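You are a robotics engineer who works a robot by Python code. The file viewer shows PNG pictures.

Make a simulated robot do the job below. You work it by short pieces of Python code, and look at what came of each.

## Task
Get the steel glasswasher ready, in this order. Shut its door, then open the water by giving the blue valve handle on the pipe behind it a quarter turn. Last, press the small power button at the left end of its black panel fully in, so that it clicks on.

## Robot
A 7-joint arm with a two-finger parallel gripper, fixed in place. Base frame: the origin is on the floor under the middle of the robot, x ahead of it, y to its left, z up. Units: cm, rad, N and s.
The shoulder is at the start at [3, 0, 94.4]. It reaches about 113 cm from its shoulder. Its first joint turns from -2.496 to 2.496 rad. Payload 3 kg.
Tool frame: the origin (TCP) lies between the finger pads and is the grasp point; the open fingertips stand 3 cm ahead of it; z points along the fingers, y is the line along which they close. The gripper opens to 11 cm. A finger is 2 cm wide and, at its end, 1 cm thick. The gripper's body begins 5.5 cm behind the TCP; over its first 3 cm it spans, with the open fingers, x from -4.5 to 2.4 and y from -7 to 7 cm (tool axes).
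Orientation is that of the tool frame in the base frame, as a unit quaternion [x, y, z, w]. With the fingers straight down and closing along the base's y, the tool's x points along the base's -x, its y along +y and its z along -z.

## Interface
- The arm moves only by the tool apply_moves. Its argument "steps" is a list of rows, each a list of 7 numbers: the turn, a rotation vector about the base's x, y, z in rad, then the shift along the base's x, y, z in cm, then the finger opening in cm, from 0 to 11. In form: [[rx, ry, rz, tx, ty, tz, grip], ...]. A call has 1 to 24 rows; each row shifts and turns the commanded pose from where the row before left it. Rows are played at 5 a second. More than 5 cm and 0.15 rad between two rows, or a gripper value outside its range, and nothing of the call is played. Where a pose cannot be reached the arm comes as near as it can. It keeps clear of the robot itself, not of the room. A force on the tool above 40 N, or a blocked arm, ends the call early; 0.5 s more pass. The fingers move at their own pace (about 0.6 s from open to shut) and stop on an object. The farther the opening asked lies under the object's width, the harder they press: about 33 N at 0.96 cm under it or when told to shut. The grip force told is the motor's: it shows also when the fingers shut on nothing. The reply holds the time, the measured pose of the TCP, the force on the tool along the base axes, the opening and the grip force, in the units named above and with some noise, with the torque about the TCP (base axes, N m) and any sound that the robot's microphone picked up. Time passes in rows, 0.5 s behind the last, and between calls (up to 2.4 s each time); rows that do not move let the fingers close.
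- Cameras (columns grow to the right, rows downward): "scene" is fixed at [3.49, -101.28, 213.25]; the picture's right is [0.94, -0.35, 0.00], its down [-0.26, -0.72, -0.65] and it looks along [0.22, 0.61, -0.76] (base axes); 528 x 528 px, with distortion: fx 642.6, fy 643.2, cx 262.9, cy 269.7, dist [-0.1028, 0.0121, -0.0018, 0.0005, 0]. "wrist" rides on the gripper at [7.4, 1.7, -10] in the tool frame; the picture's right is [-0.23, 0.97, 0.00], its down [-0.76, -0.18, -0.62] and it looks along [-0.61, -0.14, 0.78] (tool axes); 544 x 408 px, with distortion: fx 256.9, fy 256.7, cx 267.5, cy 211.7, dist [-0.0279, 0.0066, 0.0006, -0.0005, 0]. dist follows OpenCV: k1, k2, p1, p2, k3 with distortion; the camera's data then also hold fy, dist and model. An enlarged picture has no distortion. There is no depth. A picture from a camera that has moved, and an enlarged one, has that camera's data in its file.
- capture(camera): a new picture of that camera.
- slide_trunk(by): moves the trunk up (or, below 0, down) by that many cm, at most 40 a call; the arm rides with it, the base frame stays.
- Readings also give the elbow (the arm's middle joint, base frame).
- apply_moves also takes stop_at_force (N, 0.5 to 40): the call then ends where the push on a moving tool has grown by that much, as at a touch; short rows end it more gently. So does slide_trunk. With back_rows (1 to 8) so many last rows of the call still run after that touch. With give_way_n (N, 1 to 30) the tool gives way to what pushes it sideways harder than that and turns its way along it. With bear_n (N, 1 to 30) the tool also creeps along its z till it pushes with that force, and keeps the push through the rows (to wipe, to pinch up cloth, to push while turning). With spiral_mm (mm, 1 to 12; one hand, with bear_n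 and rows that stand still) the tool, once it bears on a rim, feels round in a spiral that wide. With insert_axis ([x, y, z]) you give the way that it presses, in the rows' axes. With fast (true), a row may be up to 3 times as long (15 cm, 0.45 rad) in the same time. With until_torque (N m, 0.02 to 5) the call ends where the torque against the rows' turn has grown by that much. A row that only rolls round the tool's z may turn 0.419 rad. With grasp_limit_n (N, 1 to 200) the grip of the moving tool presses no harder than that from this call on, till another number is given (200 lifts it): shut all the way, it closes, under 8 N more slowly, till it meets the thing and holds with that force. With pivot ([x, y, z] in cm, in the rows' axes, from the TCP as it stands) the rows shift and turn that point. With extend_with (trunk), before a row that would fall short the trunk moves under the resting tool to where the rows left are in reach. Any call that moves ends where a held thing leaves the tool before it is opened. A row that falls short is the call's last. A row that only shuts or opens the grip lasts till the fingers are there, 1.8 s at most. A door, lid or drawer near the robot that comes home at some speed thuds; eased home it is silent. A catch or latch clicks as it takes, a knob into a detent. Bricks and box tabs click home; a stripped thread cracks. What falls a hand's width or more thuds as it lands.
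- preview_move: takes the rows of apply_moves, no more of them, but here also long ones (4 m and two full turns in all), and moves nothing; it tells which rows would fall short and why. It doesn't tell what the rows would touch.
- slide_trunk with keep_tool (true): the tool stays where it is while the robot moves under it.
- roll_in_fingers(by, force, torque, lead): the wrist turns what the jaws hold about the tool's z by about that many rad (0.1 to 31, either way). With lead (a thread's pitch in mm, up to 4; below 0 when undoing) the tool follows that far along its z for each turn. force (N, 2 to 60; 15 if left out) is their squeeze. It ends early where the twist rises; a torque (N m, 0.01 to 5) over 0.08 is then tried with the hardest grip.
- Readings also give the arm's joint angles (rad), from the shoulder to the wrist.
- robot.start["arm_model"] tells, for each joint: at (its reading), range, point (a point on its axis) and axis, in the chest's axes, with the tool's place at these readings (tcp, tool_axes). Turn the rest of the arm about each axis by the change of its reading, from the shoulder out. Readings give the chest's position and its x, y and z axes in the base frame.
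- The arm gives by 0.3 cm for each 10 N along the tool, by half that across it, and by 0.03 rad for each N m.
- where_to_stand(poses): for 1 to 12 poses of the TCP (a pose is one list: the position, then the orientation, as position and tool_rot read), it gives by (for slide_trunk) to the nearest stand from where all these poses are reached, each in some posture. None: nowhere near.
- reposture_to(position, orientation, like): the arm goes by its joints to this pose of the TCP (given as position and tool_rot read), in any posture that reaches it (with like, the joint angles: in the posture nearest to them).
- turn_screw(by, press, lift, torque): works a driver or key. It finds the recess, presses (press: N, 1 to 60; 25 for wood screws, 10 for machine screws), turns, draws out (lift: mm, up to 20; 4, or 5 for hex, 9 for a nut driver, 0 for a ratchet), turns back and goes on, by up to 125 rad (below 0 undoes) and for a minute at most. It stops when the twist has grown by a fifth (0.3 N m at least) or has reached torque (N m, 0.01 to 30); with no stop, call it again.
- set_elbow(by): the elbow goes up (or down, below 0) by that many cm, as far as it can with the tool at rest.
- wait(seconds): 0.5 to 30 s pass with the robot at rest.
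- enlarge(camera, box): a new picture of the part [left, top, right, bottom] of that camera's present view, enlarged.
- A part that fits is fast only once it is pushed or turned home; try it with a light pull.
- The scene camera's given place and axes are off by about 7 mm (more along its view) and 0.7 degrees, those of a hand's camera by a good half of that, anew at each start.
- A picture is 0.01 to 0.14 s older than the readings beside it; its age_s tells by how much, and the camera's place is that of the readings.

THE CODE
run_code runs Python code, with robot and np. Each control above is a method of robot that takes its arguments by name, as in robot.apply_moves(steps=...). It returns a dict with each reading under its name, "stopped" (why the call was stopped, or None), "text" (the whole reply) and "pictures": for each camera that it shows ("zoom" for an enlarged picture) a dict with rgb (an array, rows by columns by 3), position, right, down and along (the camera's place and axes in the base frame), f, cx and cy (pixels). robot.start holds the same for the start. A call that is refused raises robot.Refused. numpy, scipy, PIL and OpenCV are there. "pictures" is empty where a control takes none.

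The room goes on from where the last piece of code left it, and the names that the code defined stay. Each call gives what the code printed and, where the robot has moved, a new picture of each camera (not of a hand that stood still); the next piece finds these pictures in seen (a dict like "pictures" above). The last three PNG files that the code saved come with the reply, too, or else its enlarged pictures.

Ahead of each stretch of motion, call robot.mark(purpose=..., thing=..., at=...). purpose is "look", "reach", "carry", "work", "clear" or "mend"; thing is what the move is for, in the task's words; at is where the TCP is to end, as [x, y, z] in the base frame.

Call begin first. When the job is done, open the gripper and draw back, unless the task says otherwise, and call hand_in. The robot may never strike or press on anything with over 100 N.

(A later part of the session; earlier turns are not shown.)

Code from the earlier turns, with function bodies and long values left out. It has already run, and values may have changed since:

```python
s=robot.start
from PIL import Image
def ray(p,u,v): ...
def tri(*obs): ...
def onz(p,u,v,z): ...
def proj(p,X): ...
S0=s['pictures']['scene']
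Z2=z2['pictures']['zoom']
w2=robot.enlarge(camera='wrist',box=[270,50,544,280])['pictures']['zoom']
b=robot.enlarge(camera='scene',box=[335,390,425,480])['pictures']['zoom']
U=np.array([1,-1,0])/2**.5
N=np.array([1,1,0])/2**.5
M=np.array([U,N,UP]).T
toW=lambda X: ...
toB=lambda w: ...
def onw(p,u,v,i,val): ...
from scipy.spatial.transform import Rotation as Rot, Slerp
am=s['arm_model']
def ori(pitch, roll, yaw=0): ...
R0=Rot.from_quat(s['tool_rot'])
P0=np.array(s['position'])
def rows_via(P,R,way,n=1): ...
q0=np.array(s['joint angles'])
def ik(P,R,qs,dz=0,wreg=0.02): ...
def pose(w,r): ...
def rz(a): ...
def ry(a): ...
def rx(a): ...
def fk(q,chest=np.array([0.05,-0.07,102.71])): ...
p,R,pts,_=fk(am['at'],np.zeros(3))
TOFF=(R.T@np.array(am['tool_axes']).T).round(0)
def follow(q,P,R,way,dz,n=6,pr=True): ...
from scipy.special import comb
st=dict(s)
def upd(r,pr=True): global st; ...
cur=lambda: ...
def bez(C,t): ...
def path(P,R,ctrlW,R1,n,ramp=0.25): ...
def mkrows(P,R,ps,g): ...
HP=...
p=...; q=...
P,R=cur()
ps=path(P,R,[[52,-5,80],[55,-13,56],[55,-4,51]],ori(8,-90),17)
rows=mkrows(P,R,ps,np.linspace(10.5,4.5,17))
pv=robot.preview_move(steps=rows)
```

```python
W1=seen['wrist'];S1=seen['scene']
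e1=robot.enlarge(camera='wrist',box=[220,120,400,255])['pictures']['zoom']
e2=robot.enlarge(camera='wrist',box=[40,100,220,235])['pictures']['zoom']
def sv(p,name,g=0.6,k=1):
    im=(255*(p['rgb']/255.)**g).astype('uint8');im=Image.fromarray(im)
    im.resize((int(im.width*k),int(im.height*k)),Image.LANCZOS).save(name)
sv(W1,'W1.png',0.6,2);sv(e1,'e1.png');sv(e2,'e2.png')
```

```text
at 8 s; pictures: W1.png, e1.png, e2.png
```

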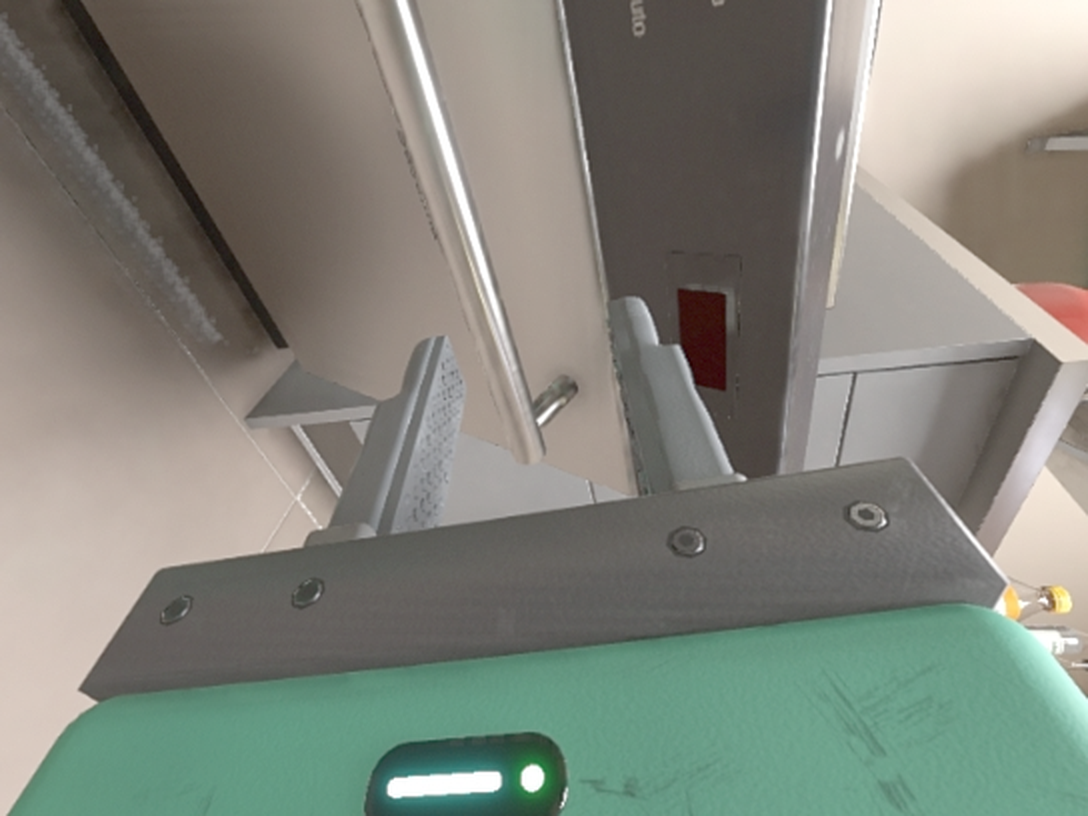

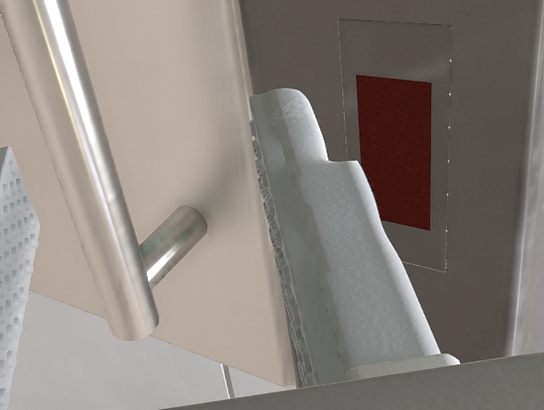

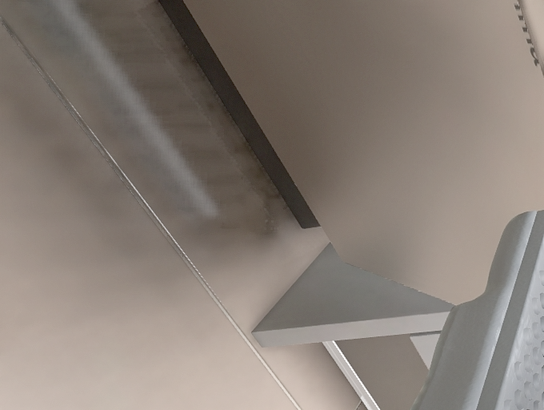

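```python
X,e=tri((e1,134,325),(b,162,405));print('bar end',toW(X),e)
Bb=toW(X)[1]
print('bar',onw(W1,197,0,1,Bb),onw(W1,229,100,1,Bb),'edges',onw(e1,108,317,1,Bb),onw(e1,157,312,1,Bb))
print('post foot',onw(e1,192,221,0,66.7))
print('door R edge',onw(e1,294,388,0,76.2),onw(e1,32,291,0,76.2),onw(e2,455,305,0,76.2),onw(e2,339,257,0,76.2))
print('plinth',onw(e2,303,228,2,0),'counter foot',onw(e2,252,333,2,0),onw(b,365,472,2,0))
print('panel top',onw(W1,404,120,1,6.3),onw(W1,414,10,1,6.3),'panel bottom',onw(W1,299,120,1,10.8),onw(W1,281,10,1,10.8))
e3=robot.enlarge(camera='scene',box=[240,210,350,320])['pictures']['zoom']
```

```text
bar end [68.4   8.66 45.59] [0.18, 0.18]
bar [45.97  8.66 46.17] [52.97  8.66 46.22] edges [67.61  8.66 44.73] [67.56  8.66 46.81]
post foot [66.7  13.47 47.99]
door R edge [76.2  11.99 51.35] [76.2  21.33 35.18] [76.2  28.   23.83] [76.2  37.58  8.33]
plinth [76.43 44.75  0.  ] counter foot [79.71 32.39  0.  ] [79.55 30.74  0.  ]
panel top [56.3   6.3  59.77] [49.58  6.3  59.79] panel bottom [56.58 10.8  51.65] [47.91 10.8  51.64]
at 8 s; pictures: 037_zoom.png
```

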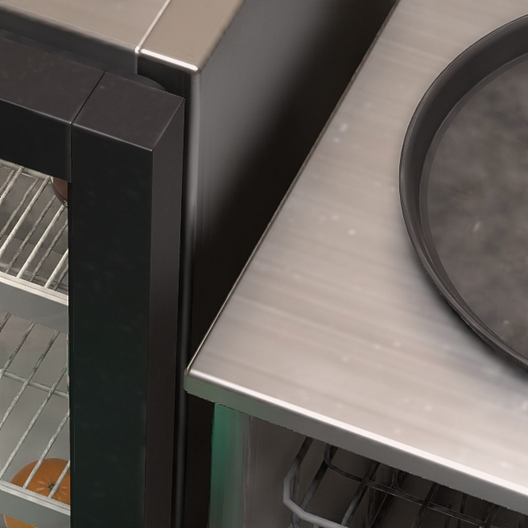

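```python
G=[54,7.7,46.1]
robot.mark(purpose='reach',thing='glasswasher door handle',at=[float(x) for x in toB(G)])
P,R=cur()
ps=path(P,R,[[54.5,-1,46.5],[54,3,46.2],G],ori(2,-90),8,ramp=0.35)
rows=mkrows(P,R,ps,4.5)
pv=robot.preview_move(steps=rows);print(pv['text'])
if 'would fall short' not in pv['text']:
    upd(robot.apply_moves(steps=rows))
```

```text
rows 8 max 0.02 2.57
every row is in reach
clock: 9.5
position: [43.5, -32.64, 46.33]
tool_rot: [0.275, 0.667, 0.64, 0.263]
wrist_force: [0.5, 1.3, -0.5]
wrist_torque: [0.02, 0.01, 0.0]
gripper_width: 4.54
finger_force: 0.0
joint angles: [1.192, 0.611, 0.021, 0.225, 1.141, 0.572, -1.203]
elbow: [19.21, -45.11, 69.69]
joints allow a turn about the tool's z of: [4.189, -1.92]
trunk travel left (down, up): [-10.2, 38.8]
chest position: [-0.01, 0.07, 80.68]
chest axes: [[1.0, 0.0, -0.0004], [0.0, 1.0, 0.0001], [0.0004, -0.0001, 1.0]]
W pos [53.84  7.68 46.33] F [-0.57  1.27 -0.5 ] T [0.01 0.02 0.  ] z [-0.    1.   -0.04] stopped None
at 9 s; pictures: scene, wrist
```

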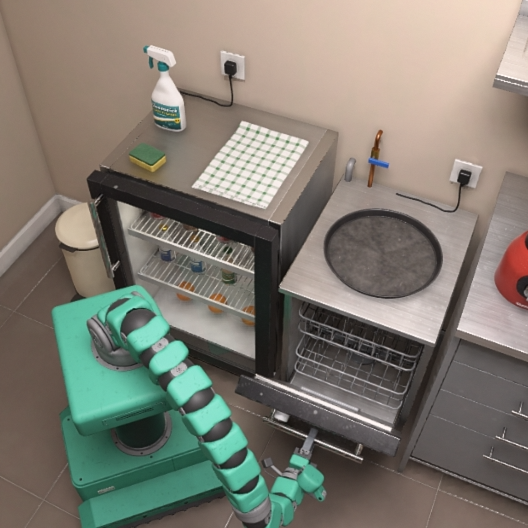

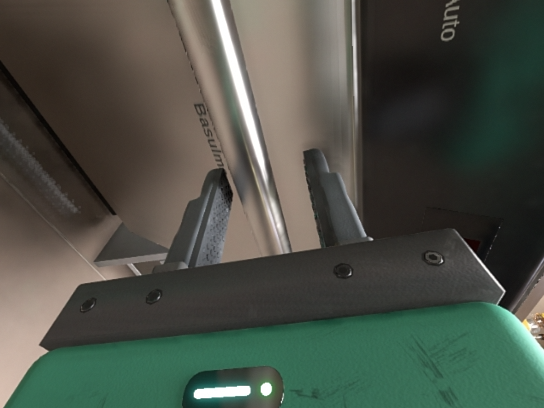

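```python
W2=seen['wrist']
for bb in (8,8.5,9): print(onw(W2,174,0,1,bb),onw(W2,229,0,1,bb),onw(W2,262,253,1,bb),onw(W2,292,250,1,bb))
print('o of Auto',toW(tri((W1,319.5,15),(W2,447,34))[0]))
sv(W2,'W2.png',0.7,2)
upd(robot.apply_moves(steps=[[0,0,0,0,0,-0.2,0],[0,0,0,0,0,0,0]]))
```

```text
[45.71  8.   45.17] [46.13  8.   46.86] [57.64  8.   45.05] [57.72  8.   46.83]
[45.66  8.5  45.01] [46.1   8.5  46.79] [58.17  8.5  44.89] [58.25  8.5  46.75]
[45.62  9.   44.85] [46.07  9.   46.72] [58.71  9.   44.72] [58.79  9.   46.68]
o of Auto [48.83  9.68 54.41]
clock: 10.3
position: [43.78, -32.58, 45.84]
tool_rot: [0.276, 0.669, 0.639, 0.262]
wrist_force: [2.6, -0.3, -4.4]
wrist_torque: [-0.1, 0.11, -0.21]
gripper_width: 2.15
finger_force: 32.5
joint angles: [1.19, 0.614, 0.021, 0.222, 1.141, 0.571, -1.203]
elbow: [19.53, -45.0, 69.28]
joints allow a turn about the tool's z of: [4.189, -1.92]
trunk travel left (down, up): [-10.2, 38.8]
chest position: [0.02, 0.06, 80.67]
chest axes: [[1.0, 0.0, -0.0008], [0.0, 1.0, 0.0003], [0.0008, -0.0003, 1.0]]
W pos [53.99  7.92 45.84] F [ 2.05  1.63 -4.4 ] T [-0.15  0.01 -0.21] z [-0.    1.   -0.05] stopped None
at 10 s; pictures: scene, wrist, W2.png
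```

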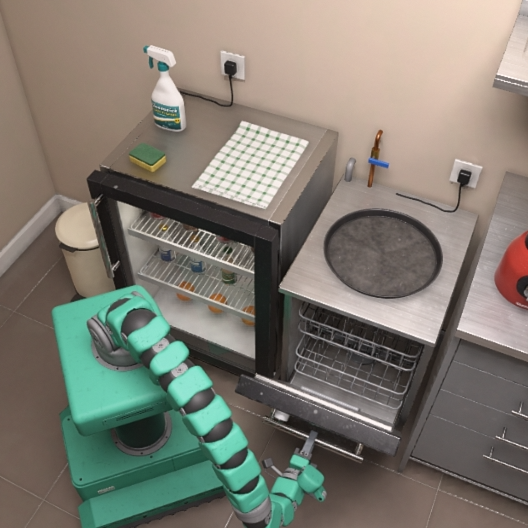

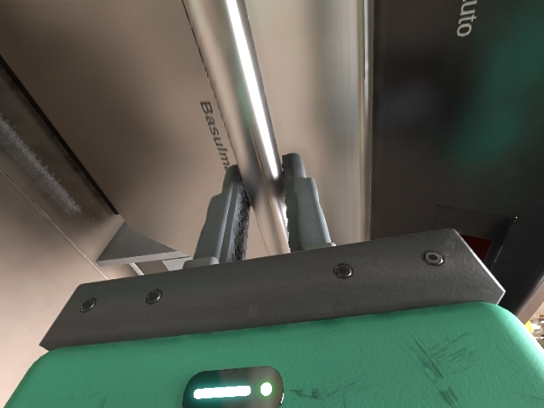

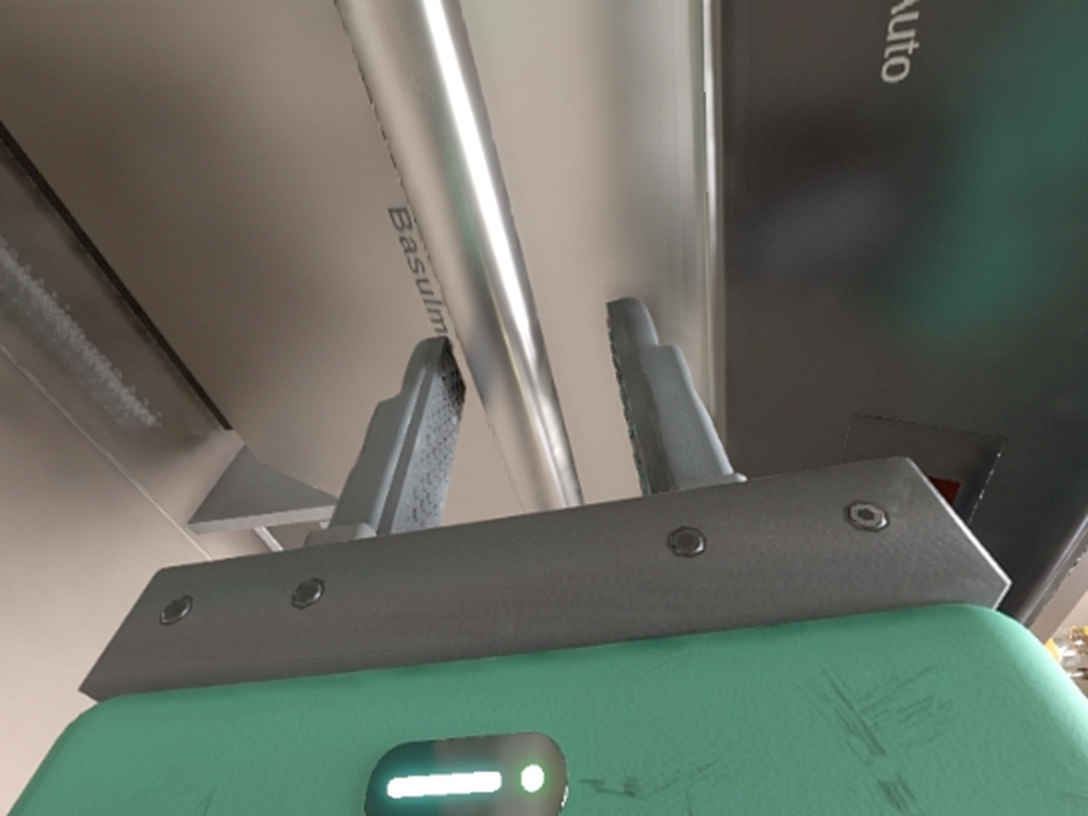

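```python
def arc(P,R,C,axis,angs):
    out=[]
    for t in angs:
        r=Rot.from_rotvec(axis*np.radians(t));out.append((C+r.apply(P-C),r*R))
    return out
def prof(n,ramp=0.25):
    u=(np.arange(n)+.5)/n;v=np.minimum(1,np.minimum(u,1-u)/ramp);return np.cumsum(v)/v.sum()
HG=toB([54,38.5,12])
P,R=cur()
robot.mark(purpose='work',thing='glasswasher door',at=[float(x) for x in arc(P,R,HG,-U,[30.7])[0][0]])
ps=arc(P,R,HG,-U,26*prof(18,0.2));print(toW(ps[-1][0]))
rows=mkrows(P,R,ps,0)
pv=robot.preview_move(steps=rows);print(pv['text'])
if 'would fall short' not in pv['text']:
    upd(robot.apply_moves(steps=rows,give_way_n=8))
    g1=robot.enlarge(camera='scene',box=[265,250,445,430])['pictures']['zoom']
```

```text
[53.99 25.85 55.82]
rows 18 max 0.031 1.43
every row is in reach
clock: 14.4
position: [56.46, -19.78, 55.43]
tool_rot: [0.33, 0.801, 0.463, 0.189]
wrist_force: [-7.8, -4.6, 4.8]
wrist_torque: [-0.06, 0.21, 0.15]
gripper_width: 2.15
finger_force: 32.7
joint angles: [0.822, 0.405, -0.037, 0.417, 1.456, 0.361, -1.271]
elbow: [35.97, -32.6, 90.53]
joints allow a turn about the tool's z of: [4.189, -1.745]
trunk travel left (down, up): [-10.2, 38.8]
chest position: [-0.04, 0.07, 80.68]
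chest axes: [[1.0, -0.0001, 0.0], [0.0001, 1.0, 0.0001], [0.0, -0.0001, 1.0]]
W pos [53.91 25.94 55.43] F [-2.26 -8.77  4.8 ] T [-0.19  0.11  0.15] z [-0.01  0.87 -0.5 ] stopped None
at 14 s; pictures: scene, wrist, 045_zoom.png
```

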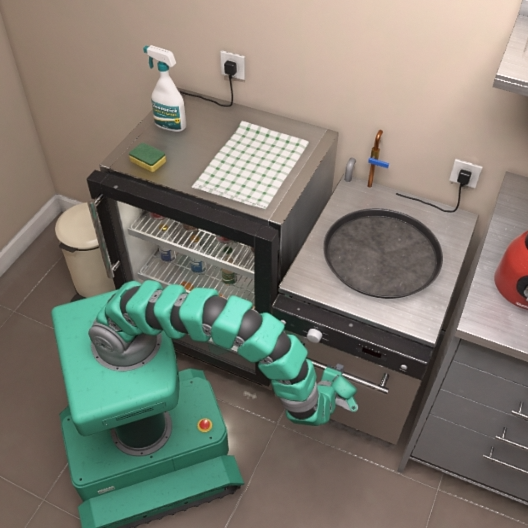

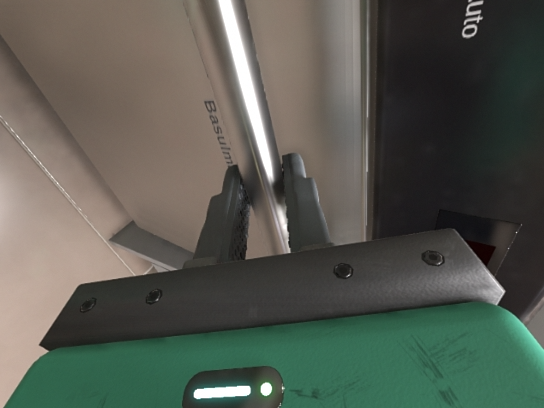

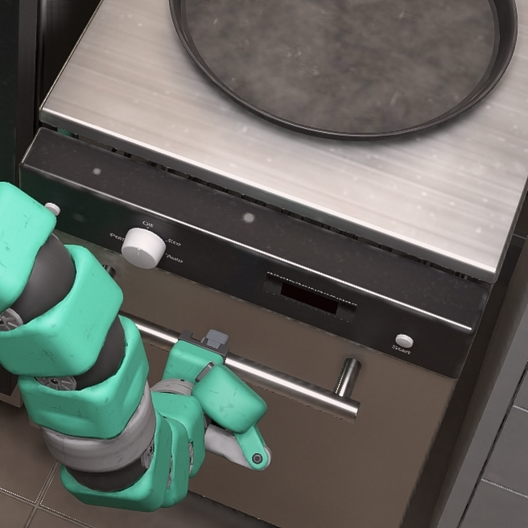

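```python
HG=toB([54,37.5,11.5])
P,R=cur()
ps=arc(P,R,HG,-U,np.linspace(0,6.3,12)[1:]);print(toW(ps[-1][0]))
rows=mkrows(P,R,ps,0)
upd(robot.apply_moves(steps=rows,give_way_n=8,stop_at_force=22))
g2=robot.enlarge(camera='scene',box=[265,250,445,430])['pictures']['zoom']
```

```text
[53.91 30.83 56.43]
rows 11 max 0.01 0.45
clock: 16.9
position: [58.95, -17.33, 56.25]
tool_rot: [0.336, 0.818, 0.433, 0.174]
wrist_force: [-0.3, -0.8, 0.0]
wrist_torque: [-0.06, 0.18, -0.06]
gripper_width: 2.14
finger_force: 32.7
joint angles: [0.735, 0.387, -0.042, 0.421, 1.494, 0.333, -1.21]
elbow: [38.51, -29.19, 92.72]
joints allow a turn about the tool's z of: [4.189, -1.745]
trunk travel left (down, up): [-10.1, 38.9]
chest position: [0.01, 0.07, 80.68]
chest axes: [[1.0, -0.0001, -0.0005], [0.0001, 1.0, 0.0001], [0.0005, -0.0001, 1.0]]
heard: click
stopped in row 11: the force on the tool changed by as much as was asked; the commanded pose now lies on the row's line, as far along as the tool got
W pos [53.94 29.43 56.25] F [ 0.35 -0.78  0.  ] T [-0.17  0.08 -0.06] z [-0.01  0.83 -0.56] stopped stopped in row 11: the force on the tool changed by as much as was asked; the commanded pose now lies on the row's line, as far along as the tool got
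at 17 s; pictures: scene, wrist, 048_zoom.png
```

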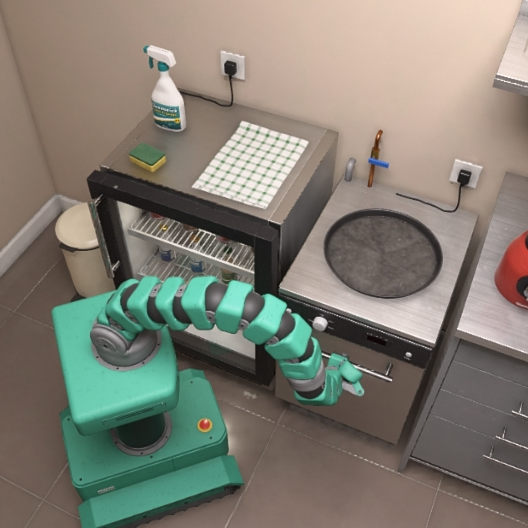

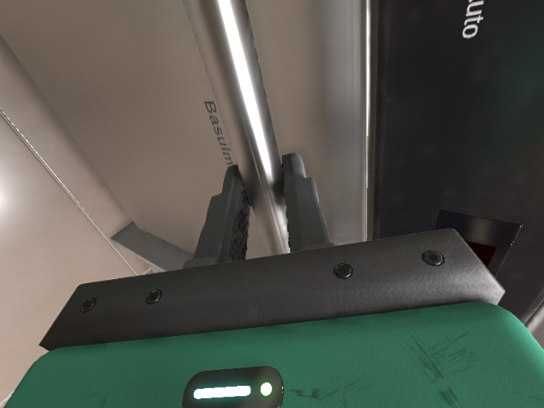

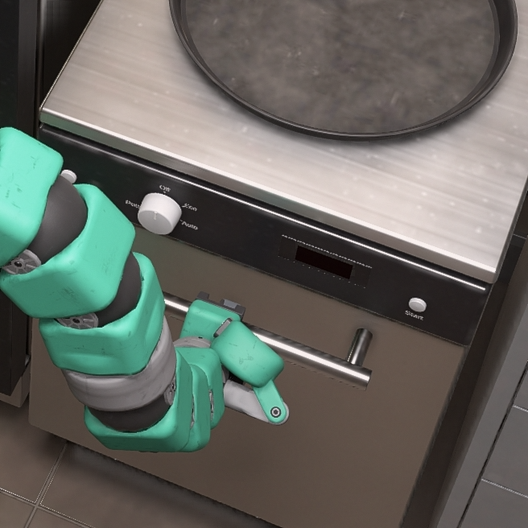

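```python
for z in (85,87,89): print(z,'fridge door corner',onw(e3,152,150,2,z),'body',onw(e3,194,68,2,z),'back',onw(Z2,48,104,2,z))
print('fridge bottom',onw(seen['scene'],272,386,2,0),onw(g2,22,405,2,0),onw(g2,22,405,2,10))
BOX={'fridge':([-25,31,0],[29.5,90,89]),'washer':([31,35,0],[76.3,88,72]),'tray':([37,43,70],[71,77,74.5]),'wall':([-50,89,0],[150,100,250]),'counter':([79.5,30,0],[140,90,90])}
def bd(X,bx):
    lo,hi=map(np.array,bx);return np.linalg.norm(np.maximum(0,np.maximum(lo-X,X-hi)),axis=-1)
def clear(q,dz=-22):
    p,R,pts,R6=fk(q,np.array([0.05,-0.07,102.71+dz]))
    A=(M.T@pts[1:].T).T;H=(M.T@(HP@R.T+p).T).T
    B=np.array([toW(pts[14]-10*R6[:,0]),toW(pts[14]-10*R[:,0])])
    return {k:(round(float(bd(A,v).min()-6.5)),round(float(bd(H,v).min())),round(float(bd(B,v).min()))) for k,v in BOX.items() if k!='counter'}
P,R=cur();q=np.array(st['joint angles'])
print(fk(q,np.array(st['chest position']))[0],P)
_,Rr,pts,R6=fk(q,np.array(st['chest position']));print('bracket px',proj(g2,pts[14]-8*R6[:,0]),proj(g2,pts[14]-8*Rr[:,0]))
P1=P-7*R.as_matrix()[:,2]
ps=path(P1,R,[[53,15,66],[50,17,94],[46,45,96],[44.2,72,89]],ori(20,-90),22)
for p,r in ps:
    q,e=ik(p,r,q,-22);print(toW(p),q.round(2),round(e,2),clear(q))
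HUB=toB([40.7,82.5,85.3]);Gp=toB([44.2,81.5,85.6])
qg,e=ik(Gp,ori(20,-90),q,-22);print('grasp',qg.round(2),e,clear(qg))
for sg in (1,-1):
    q=qg
    for t in (30,60,90):
        r=Rot.from_rotvec(-N*np.radians(sg*t));q,e=ik(HUB+r.apply(Gp-HUB),ori(20,-90+sg*t),q,-22);print(sg,t,toW(HUB+r.apply(Gp-HUB)),q.round(2),round(e,2),clear(q))
```

```text
85 fridge door corner [26.69 39.35 85.  ] body [26.25 46.27 85.  ] back [26.47 91.67 85.  ]
87 fridge door corner [27.43 37.66 87.  ] body [27.   44.47 87.  ] back [27.21 89.16 87.  ]
89 fridge door corner [28.17 35.96 89.  ] body [27.74 42.67 89.  ] back [27.95 86.65 89.  ]
fridge bottom [25.9  43.54  0.  ] [26.75 42.21  0.  ] [28.97 36.99 10.  ]
[ 58.91912598 -17.33729259  56.4808277 ] [ 58.95 -17.33  56.25]
bracket px [201.1 456.1] [276.9 406.4]
[53.98 23.32 60.44] [ 0.85  0.35 -0.05  0.44  1.37  0.35 -1.17] 0.0 {'fridge': (22, 20, 37), 'washer': (16, 6, 23), 'tray': (24, 15, 31), 'wall': (70, 60, 77)}
[53.84 22.41 61.29] [ 0.87  0.35 -0.04  0.44  1.34  0.35 -1.17] 0.0 {'fridge': (22, 21, 38), 'washer': (17, 6, 24), 'tray': (25, 15, 32), 'wall': (71, 60, 78)}
[53.59 21.23 62.97] [ 0.89  0.33 -0.04  0.44  1.31  0.36 -1.15] 0.0 {'fridge': (22, 22, 38), 'washer': (19, 8, 25), 'tray': (27, 16, 33), 'wall': (73, 62, 79)}
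[53.21 20.19 65.64] [ 0.91  0.31 -0.03  0.45  1.28  0.37 -1.13] 0.0 {'fridge': (22, 22, 39), 'washer': (20, 9, 26), 'tray': (28, 17, 34), 'wall': (74, 63, 80)}
[52.68 19.69 69.3 ] [ 0.92  0.28 -0.03  0.46  1.24  0.38 -1.08] 0.0 {'fridge': (22, 22, 39), 'washer': (21, 9, 27), 'tray': (28, 17, 35), 'wall': (74, 63, 81)}
[51.97 20.16 73.77] [ 0.92  0.25 -0.02  0.47  1.22  0.39 -1.02] 0.0 {'fridge': (22, 22, 39), 'washer': (21, 11, 28), 'tray': (28, 17, 35), 'wall': (74, 63, 80)}
[51.21 21.67 78.  ] [ 0.89  0.22 -0.02  0.48  1.21  0.4  -0.95] 0.0 {'fridge': (22, 20, 37), 'washer': (22, 12, 28), 'tray': (28, 17, 34), 'wall': (72, 61, 79)}
[50.44 24.08 81.78] [ 0.84  0.19 -0.01  0.49  1.22  0.4  -0.88] 0.0 {'fridge': (22, 18, 35), 'washer': (22, 12, 28), 'tray': (27, 17, 34), 'wall': (70, 59, 77)}
[49.66 27.24 84.98] [ 0.77  0.17 -0.    0.49  1.24  0.4  -0.81] 0.0 {'fridge': (19, 15, 33), 'washer': (21, 10, 27), 'tray': (26, 16, 32), 'wall': (67, 56, 74)}
[48.91 30.95 87.53] [ 0.69  0.15  0.    0.49  1.28  0.39 -0.75] 0.0 {'fridge': (17, 13, 31), 'washer': (21, 9, 25), 'tray': (24, 14, 30), 'wall': (63, 52, 70)}
[48.2  35.03 89.43] [ 0.61  0.14  0.    0.49  1.33  0.37 -0.7 ] 0.0 {'fridge': (15, 11, 29), 'washer': (20, 10, 23), 'tray': (23, 11, 28), 'wall': (59, 48, 66)}
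[47.54 39.34 90.75] [ 0.52  0.14  0.01  0.48  1.39  0.36 -0.66] 0.0 {'fridge': (14, 11, 27), 'washer': (19, 12, 22), 'tray': (21, 10, 25), 'wall': (55, 44, 62)}
[46.93 43.79 91.57] [ 0.43  0.15  0.    0.47  1.44  0.34 -0.63] 0.0 {'fridge': (13, 11, 26), 'washer': (19, 12, 21), 'tray': (19, 10, 22), 'wall': (51, 40, 57)}
[46.37 48.3  91.95] [ 0.34  0.16  0.    0.46  1.5   0.32 -0.61] 0.0 {'fridge': (12, 11, 25), 'washer': (19, 13, 20), 'tray': (18, 10, 20), 'wall': (46, 35, 53)}
[45.86 52.84 91.97] [ 0.25  0.17  0.    0.44  1.56  0.3  -0.59] 0.0 {'fridge': (12, 11, 25), 'washer': (19, 13, 20), 'tray': (17, 10, 18), 'wall': (42, 31, 48)}
[45.4  57.37 91.67] [ 0.18  0.19 -0.    0.42  1.61  0.29 -0.57] 0.0 {'fridge': (11, 10, 25), 'washer': (18, 13, 20), 'tray': (16, 10, 17), 'wall': (38, 26, 44)}
[44.98 61.88 91.1 ] [ 0.11  0.22 -0.    0.39  1.65  0.27 -0.55] 0.0 {'fridge': (11, 9, 24), 'washer': (18, 12, 19), 'tray': (15, 9, 17), 'wall': (33, 22, 40)}
[44.67 65.54 90.47] [ 0.06  0.24 -0.    0.37  1.67  0.26 -0.52] 0.0 {'fridge': (10, 8, 24), 'washer': (17, 11, 19), 'tray': (14, 9, 16), 'wall': (30, 18, 36)}
[44.46 68.38 89.88] [ 0.02  0.26 -0.    0.35  1.68  0.25 -0.5 ] 0.0 {'fridge': (9, 8, 24), 'washer': (16, 11, 18), 'tray': (14, 8, 16), 'wall': (27, 16, 33)}
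[44.31 70.39 89.4 ] [-0.01  0.28 -0.    0.33  1.68  0.24 -0.47] 0.0 {'fridge': (9, 7, 24), 'washer': (16, 10, 18), 'tray': (13, 8, 15), 'wall': (25, 14, 31)}
[44.23 71.6  89.1 ] [-0.02  0.28  0.    0.32  1.68  0.24 -0.46] 0.0 {'fridge': (9, 7, 24), 'washer': (15, 10, 18), 'tray': (13, 7, 15), 'wall': (24, 12, 30)}
[44.2 72.  89. ] [-0.03  0.29  0.01  0.32  1.67  0.24 -0.45] 0.0 {'fridge': (9, 7, 24), 'washer': (15, 10, 18), 'tray': (13, 7, 15), 'wall': (23, 12, 30)}
grasp [-0.1   0.38 -0.02  0.19  1.48  0.21 -0.13] 0.0012396065818271126 {'fridge': (6, 5, 25), 'washer': (12, 6, 17), 'tray': (9, 6, 15), 'wall': (14, 2, 20)}
1 30 [43.58 81.5  87.31] [-0.08  0.37 -0.04  0.2   1.47  0.2  -0.61] 0.0 {'fridge': (7, 4, 24), 'washer': (13, 9, 19), 'tray': (11, 8, 17), 'wall': (14, 3, 18)}
1 60 [42.19 81.5  88.48] [-0.07  0.36 -0.06  0.21  1.51  0.2  -1.15] 0.0 {'fridge': (7, 6, 22), 'washer': (15, 12, 20), 'tray': (12, 10, 18), 'wall': (14, 3, 17)}
1 90 [40.4 81.5 88.8] [-0.06  0.35 -0.08  0.23  1.59  0.19 -1.73] 0.0 {'fridge': (5, 4, 18), 'washer': (15, 10, 20), 'tray': (12, 8, 17), 'wall': (14, 4, 17)}
-1 30 [43.88 81.5  83.81] [-0.12  0.39 -0.01  0.2   1.54  0.2   0.32] 0.0 {'fridge': (5, 8, 23), 'washer': (10, 5, 12), 'tray': (7, 3, 9), 'wall': (14, 3, 21)}
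-1 60 [42.71 81.5  82.42] [-0.15  0.38  0.01  0.22  1.61  0.2   0.74] 0.0 {'fridge': (4, 6, 18), 'washer': (9, 5, 7), 'tray': (6, 3, 4), 'wall': (14, 3, 21)}
-1 90 [41.  81.5 81.8] [-0.19  0.38  0.02  0.24  1.69  0.2   1.17] 0.0 {'fridge': (3, 4, 12), 'washer': (8, 7, 5), 'tray': (5, 5, 3), 'wall': (14, 4, 22)}
at 17 s; pictures: none, as the robot has not moved
```

```python
P,R=cur()
robot.mark(purpose='clear',thing='glasswasher door handle',at=[float(x) for x in P])
upd(robot.apply_moves(steps=[[0,0,0,0,0,0,4.5]]),False)
P,R=cur();print(st['gripper_width'],toW(P),st['wrist_force'])
PV=[44.2,72,89]
ps=path(P,R,[toW(P-11*R.as_matrix()[:,2]),[52,13,72],[49,22,98],[46,48,96],PV],ori(20,-90),24,ramp=0.18)
for p,r in ps[:6]: print(r.inv().apply(P+0.6*R.as_matrix()[:,2]-p).round(2))
q=np.array(st['joint angles']);mn=99
for p,r in ps[4:]:
    q,e=ik(p,r,q,-22);c_=clear(q);mn=min(mn,min(min(v) for v in c_.values()))
print('min clear',mn)
rows=mkrows(P,R,ps,4.5)
pv=robot.preview_move(steps=rows);print(pv['text'])
if 'would fall short' not in pv['text'] and mn>=4:
    robot.mark(purpose='reach',thing='blue valve handle',at=[float(x) for x in toB(PV)])
    upd(robot.apply_moves(steps=rows))
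    g3=robot.enlarge(camera='scene',box=[265,280,355,370])['pictures']['zoom']
```

```text
4.55 [53.96 29.47 56.23] [0.3, 0.1, -0.4]
[-0.   -0.    1.08]
[-0.03 -0.07  2.51]
[-0.13 -0.37  4.89]
[-0.38 -1.31  8.1 ]
[-0.84 -3.37 11.68]
[-1.42 -6.36 14.57]
min clear 7
rows 24 max 0.013 4.14
every row is in reach
clock: 23.3
position: [82.18, 19.61, 89.14]
tool_rot: [0.314, 0.755, 0.531, 0.222]
wrist_force: [-1.1, -0.4, 0.3]
wrist_torque: [0.0, 0.02, -0.02]
gripper_width: 4.55
finger_force: 0.1
joint angles: [0.08, 0.283, -0.096, 0.316, 1.803, 0.246, -0.449]
elbow: [45.82, 1.76, 109.71]
joints allow a turn about the tool's z of: [3.316, -3.142]
trunk travel left (down, up): [-10.1, 38.9]
chest position: [0.01, 0.08, 80.67]
chest axes: [[1.0, 0.0, -0.0006], [0.0, 1.0, 0.0], [0.0006, 0.0, 1.0]]
W pos [44.24 71.98 89.14] F [-0.49 -1.06  0.3 ] T [-0.01  0.01 -0.02] z [ 0.    0.94 -0.34] stopped None
at 23 s; pictures: scene, wrist, 053_zoom.png
```

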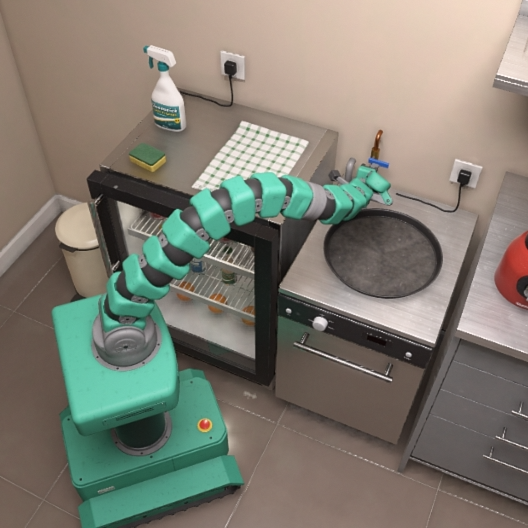

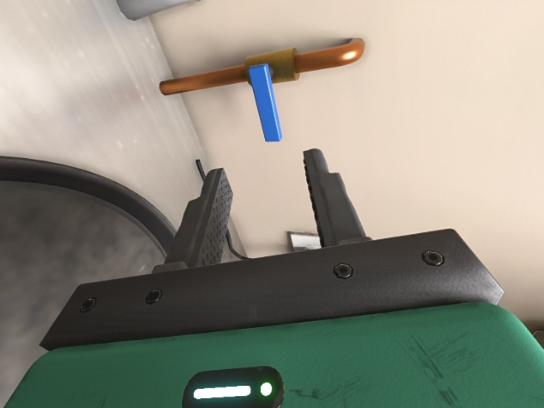

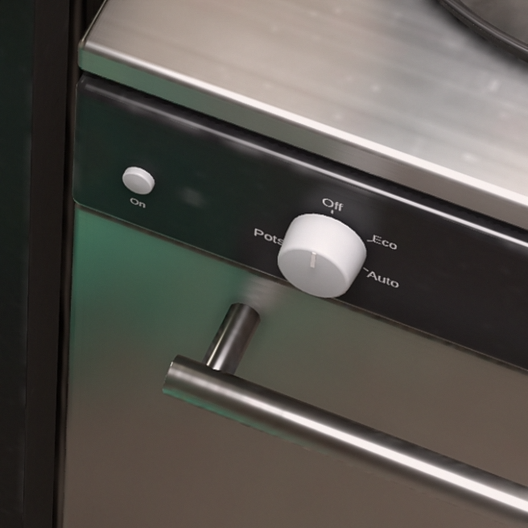

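```python
W3=seen['wrist']
v1=robot.enlarge(camera='wrist',box=[190,30,360,158])['pictures']['zoom']
v2=robot.enlarge(camera='scene',box=[330,115,420,205])['pictures']['zoom']
sv(v1,'v1.png',0.8,2);sv(v2,'v2.png',0.8,2)
```

```text
at 23 s; pictures: v1.png, v2.png
```

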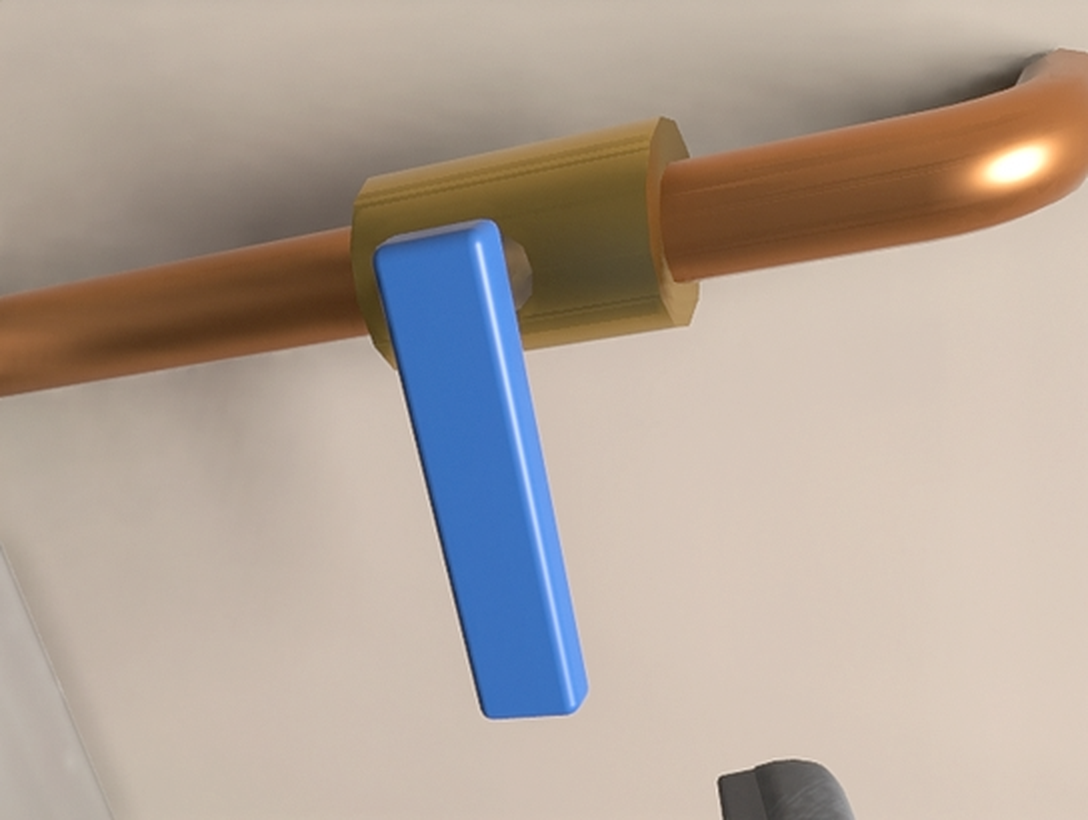

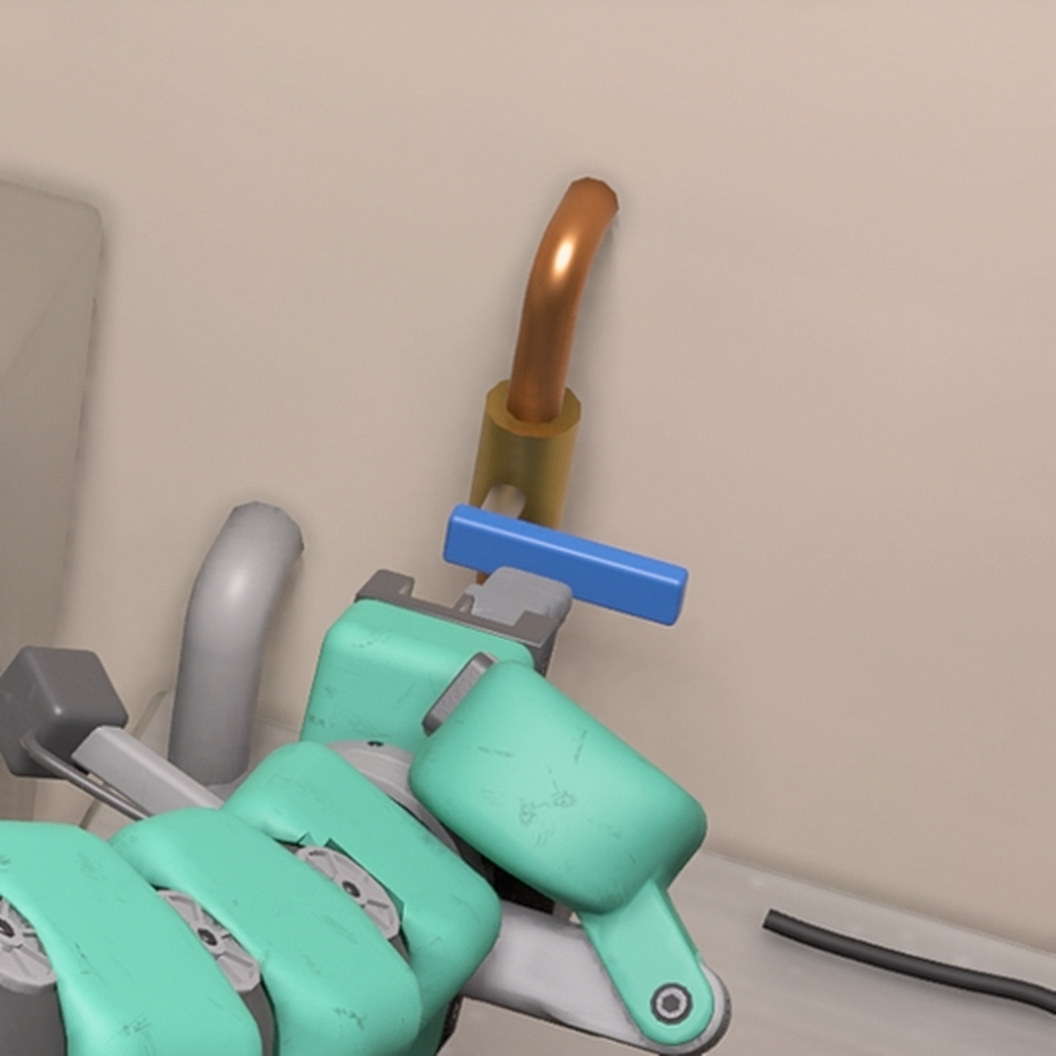

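```python
P,R=cur()
print('tip corners pred',[proj(v2,P+R.apply([x,3.2,2.9]))*2 for x in (1,-1)],'seen (503,566),(572,587)')
pairs={'hubend top':((486,228),(450,515)),'hubend bot':((372,252),(443,560)),'tip top':((574,712),(683,581)),'tip bot':((480,719),(676,626)),'body top':((675,220),(533,407))}
for k,(pw,ps_) in pairs.items():
    X,e=tri((v1,(pw[0]-.5)/2,(pw[1]-.5)/2),(v2,(ps_[0]-.5)/2,(ps_[1]-.5)/2));print(k,toW(X),e)
X,e=tri((W3,164,88),(Z2,230,417));print('foot',toW(X),e)
X,e=tri((W3,164,88),(w2,523,346));print('foot ww',toW(X),e)
print([onw(W3,164,88,2,z) for z in (71.3,71.7,72.1)])
print('fingertips in wrist pred',proj(W3,P+R.apply([1,2.275,3])),proj(W3,P+R.apply([1,-2.275,3])),proj(v1,P+R.apply([1,2.275,3]))*2)
print('tool axes in W',(M.T@R.as_matrix()).round(3))
```

```text
tip corners pred [array([524. , 542.4]), array([600. , 564.4])] seen (503,566),(572,587)
hubend top [39.85 81.68 86.52] [0.12, 0.12]
hubend bot [39.87 81.61 85.11] [0.16, 0.16]
tip top [46.04 82.64 85.88] [0.21, 0.21]
tip bot [46.08 82.67 84.39] [0.25, 0.25]
body top [40.75 85.47 87.57] [0.08, 0.08]
foot [40.77 86.01 72.57] [0.53, 0.53]
foot ww [41.6  89.6  70.18] [0.3, 0.3]
[array([41.09, 88.2 , 71.3 ]), array([41.01, 87.76, 71.7 ]), array([40.93, 87.32, 72.1 ])]
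fingertips in wrist pred [304.6 150.6] [225.4 167.1] [727.6 772.2]
tool axes in W [[-1.    -0.     0.004]
 [ 0.004  0.337  0.941]
 [-0.002  0.941 -0.337]]
at 23 s; pictures: none, as the robot has not moved
```

```python
for k,(pw,ps_) in pairs.items():
    X,e=tri((v1,(pw[0]-.5)/2,(pw[1]-.5)/2),(v2,(ps_[0]+23)/2,(ps_[1]-19)/2));print(k,toW(X),e)
X,e=tri((W3,164,88),(Z2,230+11.5,417-9.5));print('foot',toW(X),e)
for B in (82,82.5,83,83.5,84):
    A=[onw(v1,(pw[0]-.5)/2,(pw[1]-.5)/2,1,B) for pw,_ in list(pairs.values())[:4]]
    C=[onw(v2,(p_[0]+23)/2,(p_[1]-19)/2,1,B) for _,p_ in list(pairs.values())[:4]]
    print(B,[x[[0,2]] for x in A],'|',[x[[0,2]] for x in C])
for B in (86,86.5,87,87.5):
    print(B,'body top',onw(v1,675/2,220/2,1,B),'bottom',onw(v1,382/2,275/2,1,B),'foot',onw(W3,164,88,1,B),'stem top',onw(v1,531/2,275/2,1,B-1.2))
```

```text
hubend top [40.06 83.33 85.91] [0.06, 0.06]
hubend bot [40.08 83.34 84.37] [0.06, 0.06]
tip top [46.41 83.72 85.59] [0.04, 0.04]
tip bot [46.46 83.76 84.05] [0.06, 0.06]
body top [40.98 86.95 87.16] [0.06, 0.06]
foot [40.98 87.45 71.73] [0.19, 0.19]
82 [array([39.81, 86.49]), array([39.82, 85.05]), array([45.59, 86.33]), array([45.6 , 84.96])] | [array([40.39, 86.96]), array([40.41, 85.44]), array([46.74, 86.98]), array([46.79, 85.47])]
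82.5 [array([39.89, 86.28]), array([39.9 , 84.82]), array([45.82, 86.13]), array([45.83, 84.72])] | [array([40.28, 86.54]), array([40.29, 85.02]), array([46.65, 86.56]), array([46.7 , 85.05])]
83 [array([39.97, 86.08]), array([39.98, 84.58]), array([46.05, 85.92]), array([46.06, 84.48])] | [array([40.17, 86.13]), array([40.18, 84.6 ]), array([46.56, 86.14]), array([46.61, 84.63])]
83.5 [array([40.05, 85.88]), array([40.06, 84.34]), array([46.29, 85.72]), array([46.3 , 84.23])] | [array([40.06, 85.71]), array([40.07, 84.17]), array([46.47, 85.73]), array([46.52, 84.21])]
84 [array([40.13, 85.68]), array([40.14, 84.1 ]), array([46.52, 85.51]), array([46.53, 83.99])] | [array([39.95, 85.29]), array([39.96, 83.75]), array([46.38, 85.31]), array([46.43, 83.78])]
86 body top [40.78 86.   87.47] bottom [40.77 86.   83.22] foot [40.71 86.   73.29] stem top [40.88 84.8  85.84]
86.5 body top [40.87 86.5  87.33] bottom [40.86 86.5  82.98] foot [40.8  86.5  72.84] stem top [40.98 85.3  85.65]
87 body top [40.96 87.   87.19] bottom [40.95 87.   82.74] foot [40.88 87.   72.39] stem top [41.07 85.8  85.46]
87.5 body top [41.05 87.5  87.04] bottom [41.03 87.5  82.5 ] foot [40.97 87.5  71.93] stem top [41.17 86.3  85.27]
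at 23 s; pictures: none, as the robot has not moved
```

```python
BOX['fridge']=([-25,36,0],[28,90,87]);BOX['wall']=([-50,90,0],[150,100,250])
HUB=toB([41.0,83.9,84.97]);RG=ori(4,-90,6);Gp=toB([44.7,83.9,85.0])-1.6*RG.as_matrix()[:,2];print(toW(Gp))
q=np.array(st['joint angles']);P,R=cur()
ps=path(P,R,[[44.6,75,86.2],[44.9,78.5,85.3],toW(Gp)],RG,8,ramp=0.35)
for p,r in ps:
    q,e=ik(p,r,q,-22);print(r.inv().apply(toB([44.7,83.9,85.0])-p).round(2))
print(q.round(2),e,clear(q))
mn=9
for p,r in arc(Gp,RG,HUB,-N,[15,30,45,60,75,90]):
    q,e=ik(p,r,q,-22);print(toW(p),q.round(2),round(e,2),clear(q))
rows=mkrows(P,R,ps,4.0)
pv=robot.preview_move(steps=rows+mkrows(Gp,RG,arc(Gp,RG,HUB,-N,[15,30,45,60,75,90]),0));print(pv['text'])
```

```text
[44.87 82.31 85.11]
[-0.41  0.17 12.27]
[-0.44  0.27 11.19]
[-0.44  0.37  9.35]
[-0.37  0.36  7.23]
[-0.25  0.25  5.09]
[-0.12  0.11  3.15]
[-0.03  0.03  1.99]
[0.  0.  1.6]
[-0.09  0.43  0.01  0.18  1.87  0.29 -0.52] 6.509699318210161e-05 {'fridge': (5, 8, 27), 'washer': (8, 6, 9), 'tray': (5, 4, 7), 'wall': (15, 4, 20)}
[44.7  82.31 86.11] [-0.11  0.42  0.02  0.19  1.84  0.28 -0.77] 0.0 {'fridge': (6, 7, 27), 'washer': (9, 7, 11), 'tray': (6, 5, 8), 'wall': (15, 4, 20)}
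[44.28 82.31 87.03] [-0.15  0.4   0.04  0.2   1.84  0.26 -1.04] 0.0 {'fridge': (7, 7, 26), 'washer': (10, 8, 12), 'tray': (8, 6, 9), 'wall': (15, 4, 20)}
[43.63 82.31 87.8 ] [-0.2   0.39  0.06  0.21  1.85  0.25 -1.33] 0.0 {'fridge': (7, 7, 25), 'washer': (11, 10, 12), 'tray': (8, 7, 10), 'wall': (15, 4, 20)}
[42.81 82.31 88.39] [-0.27  0.38  0.1   0.23  1.87  0.24 -1.65] 0.0 {'fridge': (7, 8, 23), 'washer': (12, 10, 12), 'tray': (9, 7, 10), 'wall': (15, 4, 20)}
[41.86 82.31 88.74] [-0.36  0.36  0.16  0.24  1.89  0.23 -1.99] 0.0 {'fridge': (6, 7, 20), 'washer': (12, 9, 12), 'tray': (9, 6, 10), 'wall': (15, 4, 20)}
[40.86 82.31 88.84] [-0.49  0.36  0.25  0.25  1.89  0.22 -2.33] 0.0 {'fridge': (5, 5, 18), 'washer': (12, 8, 11), 'tray': (9, 5, 9), 'wall': (15, 4, 20)}
rows 8 max 0.057 2.18
rows 6 max 0.262 1.01
every row is in reach
at 23 s; pictures: scene, wrist
```

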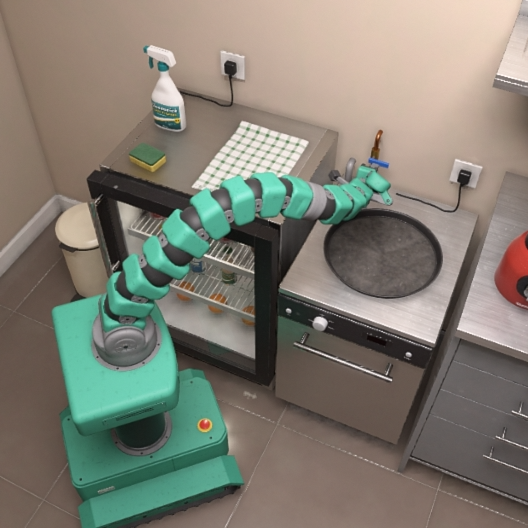

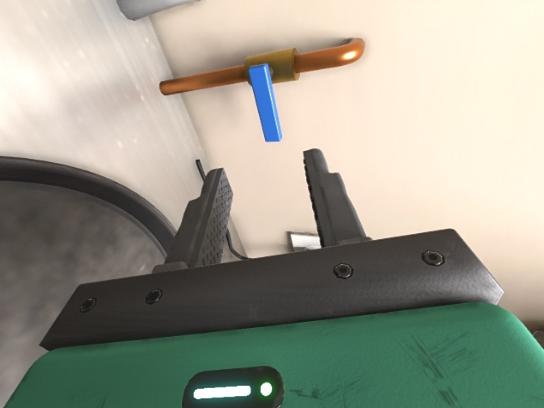

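```python
robot.mark(purpose='reach',thing='blue valve handle',at=[float(x) for x in Gp])
upd(robot.apply_moves(steps=rows))
v3=robot.enlarge(camera='wrist',box=[160,60,380,225])['pictures']['zoom']
sv(v3,'v3.png',0.8,2)
```

```text
clock: 25.9
position: [89.89, 26.45, 85.12]
tool_rot: [0.244, 0.691, 0.641, 0.227]
wrist_force: [0.8, 0.5, 0.2]
wrist_torque: [0.03, -0.02, 0.02]
gripper_width: 4.03
finger_force: 0.0
joint angles: [-0.005, 0.433, -0.052, 0.175, 1.902, 0.281, -0.513]
elbow: [53.56, 3.45, 96.28]
joints allow a turn about the tool's z of: [3.491, -3.491]
trunk travel left (down, up): [-10.1, 38.9]
chest position: [0.03, 0.08, 80.67]
chest axes: [[1.0, 0.0, -0.0008], [0.0, 1.0, 0.0], [0.0008, 0.0, 1.0]]
W pos [44.86 82.26 85.12] F [0.21 0.92 0.2 ] T [0.04 0.01 0.02] z [-0.11  0.99 -0.07] stopped None
at 26 s; pictures: scene, wrist, v3.png
```

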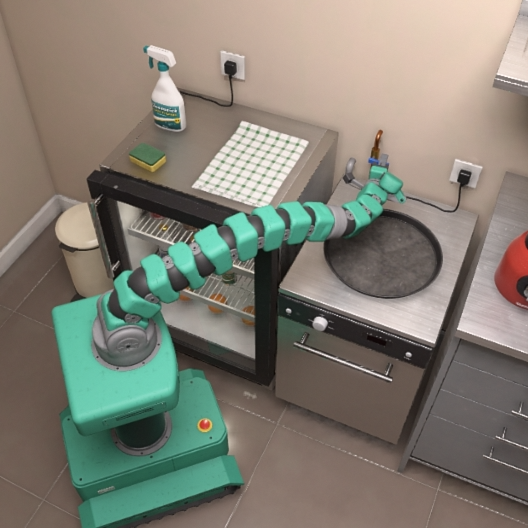

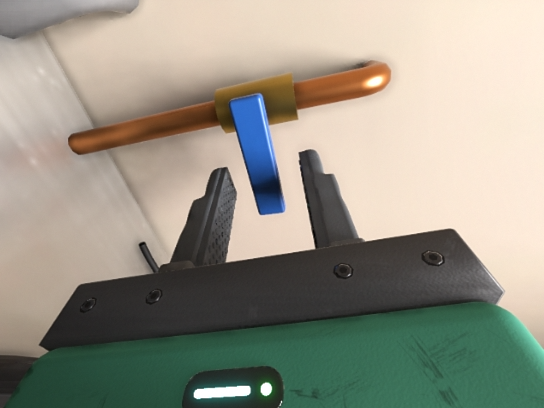

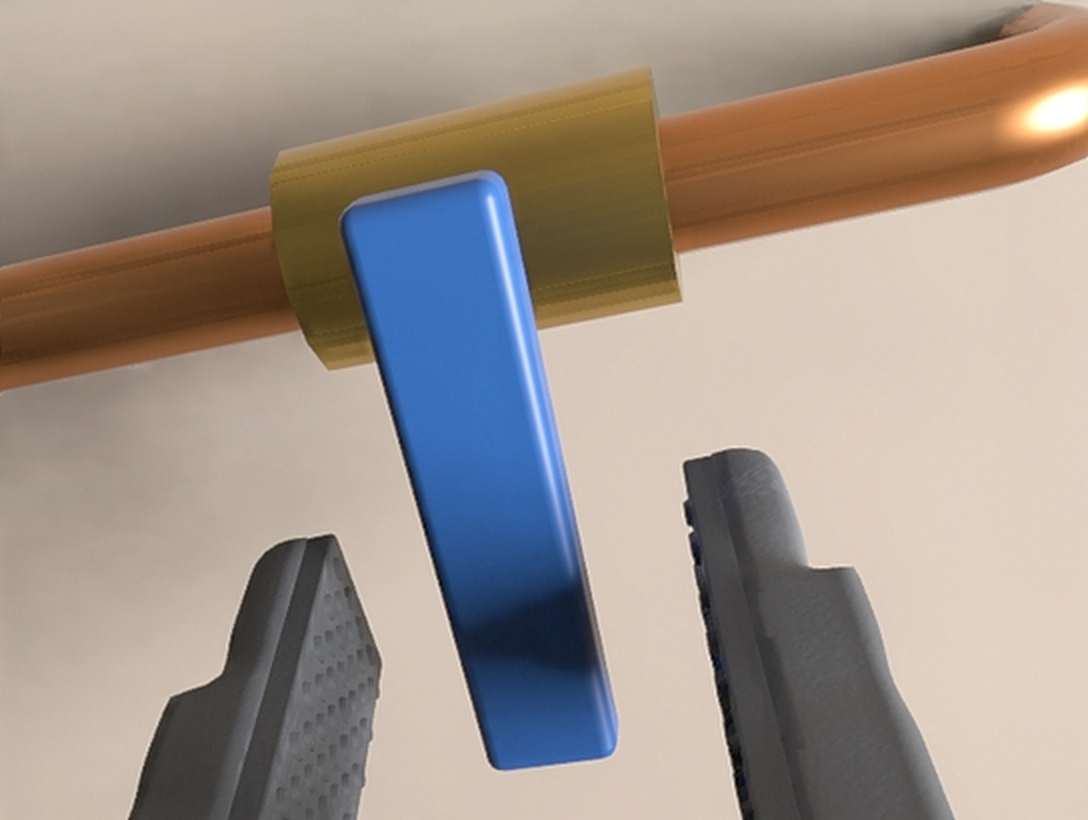

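```python
W4=seen['wrist']
h=lambda p:((p[0]-.5)/2,(p[1]-.5)/2)
for k,p1,p2 in [('hub top',(486,228),(497,174)),('hub bot',(372,252),(338,210)),('tip top',(574,712),(614,757)),('tip bot',(480,719),(494,772)),('body top',(675,220),(667,186)),('body bot',(382,275),(299,268))]:
    X,e=tri((v1,*h(p1)),(v3,*h(p2)));print(k,toW(X),e, onw(v3,*h(p2),1,83.6 if 'body' not in k else 87.2))
print(toW(tri((W3,164,88),(W4,75,143))[0]))
```

```text
hub top [40.18 84.22 85.6 ] [0.01, 0.01] [40.11 83.6  85.69]
hub bot [40.15 84.02 84.09] [0.01, 0.01] [40.11 83.6  84.21]
tip top [46.49 83.9  85.54] [0.02, 0.02] [46.31 83.6  85.58]
tip bot [46.4  83.75 84.12] [0.01, 0.01] [46.3  83.6  84.17]
body top [41.1  87.62 87.  ] [0.04, 0.04] [41.08 87.2  87.02]
body bot [41.13 87.84 82.34] [0.05, 0.05] [41.08 87.2  82.55]
[40.72 86.03 73.27]
at 26 s; pictures: none, as the robot has not moved
```

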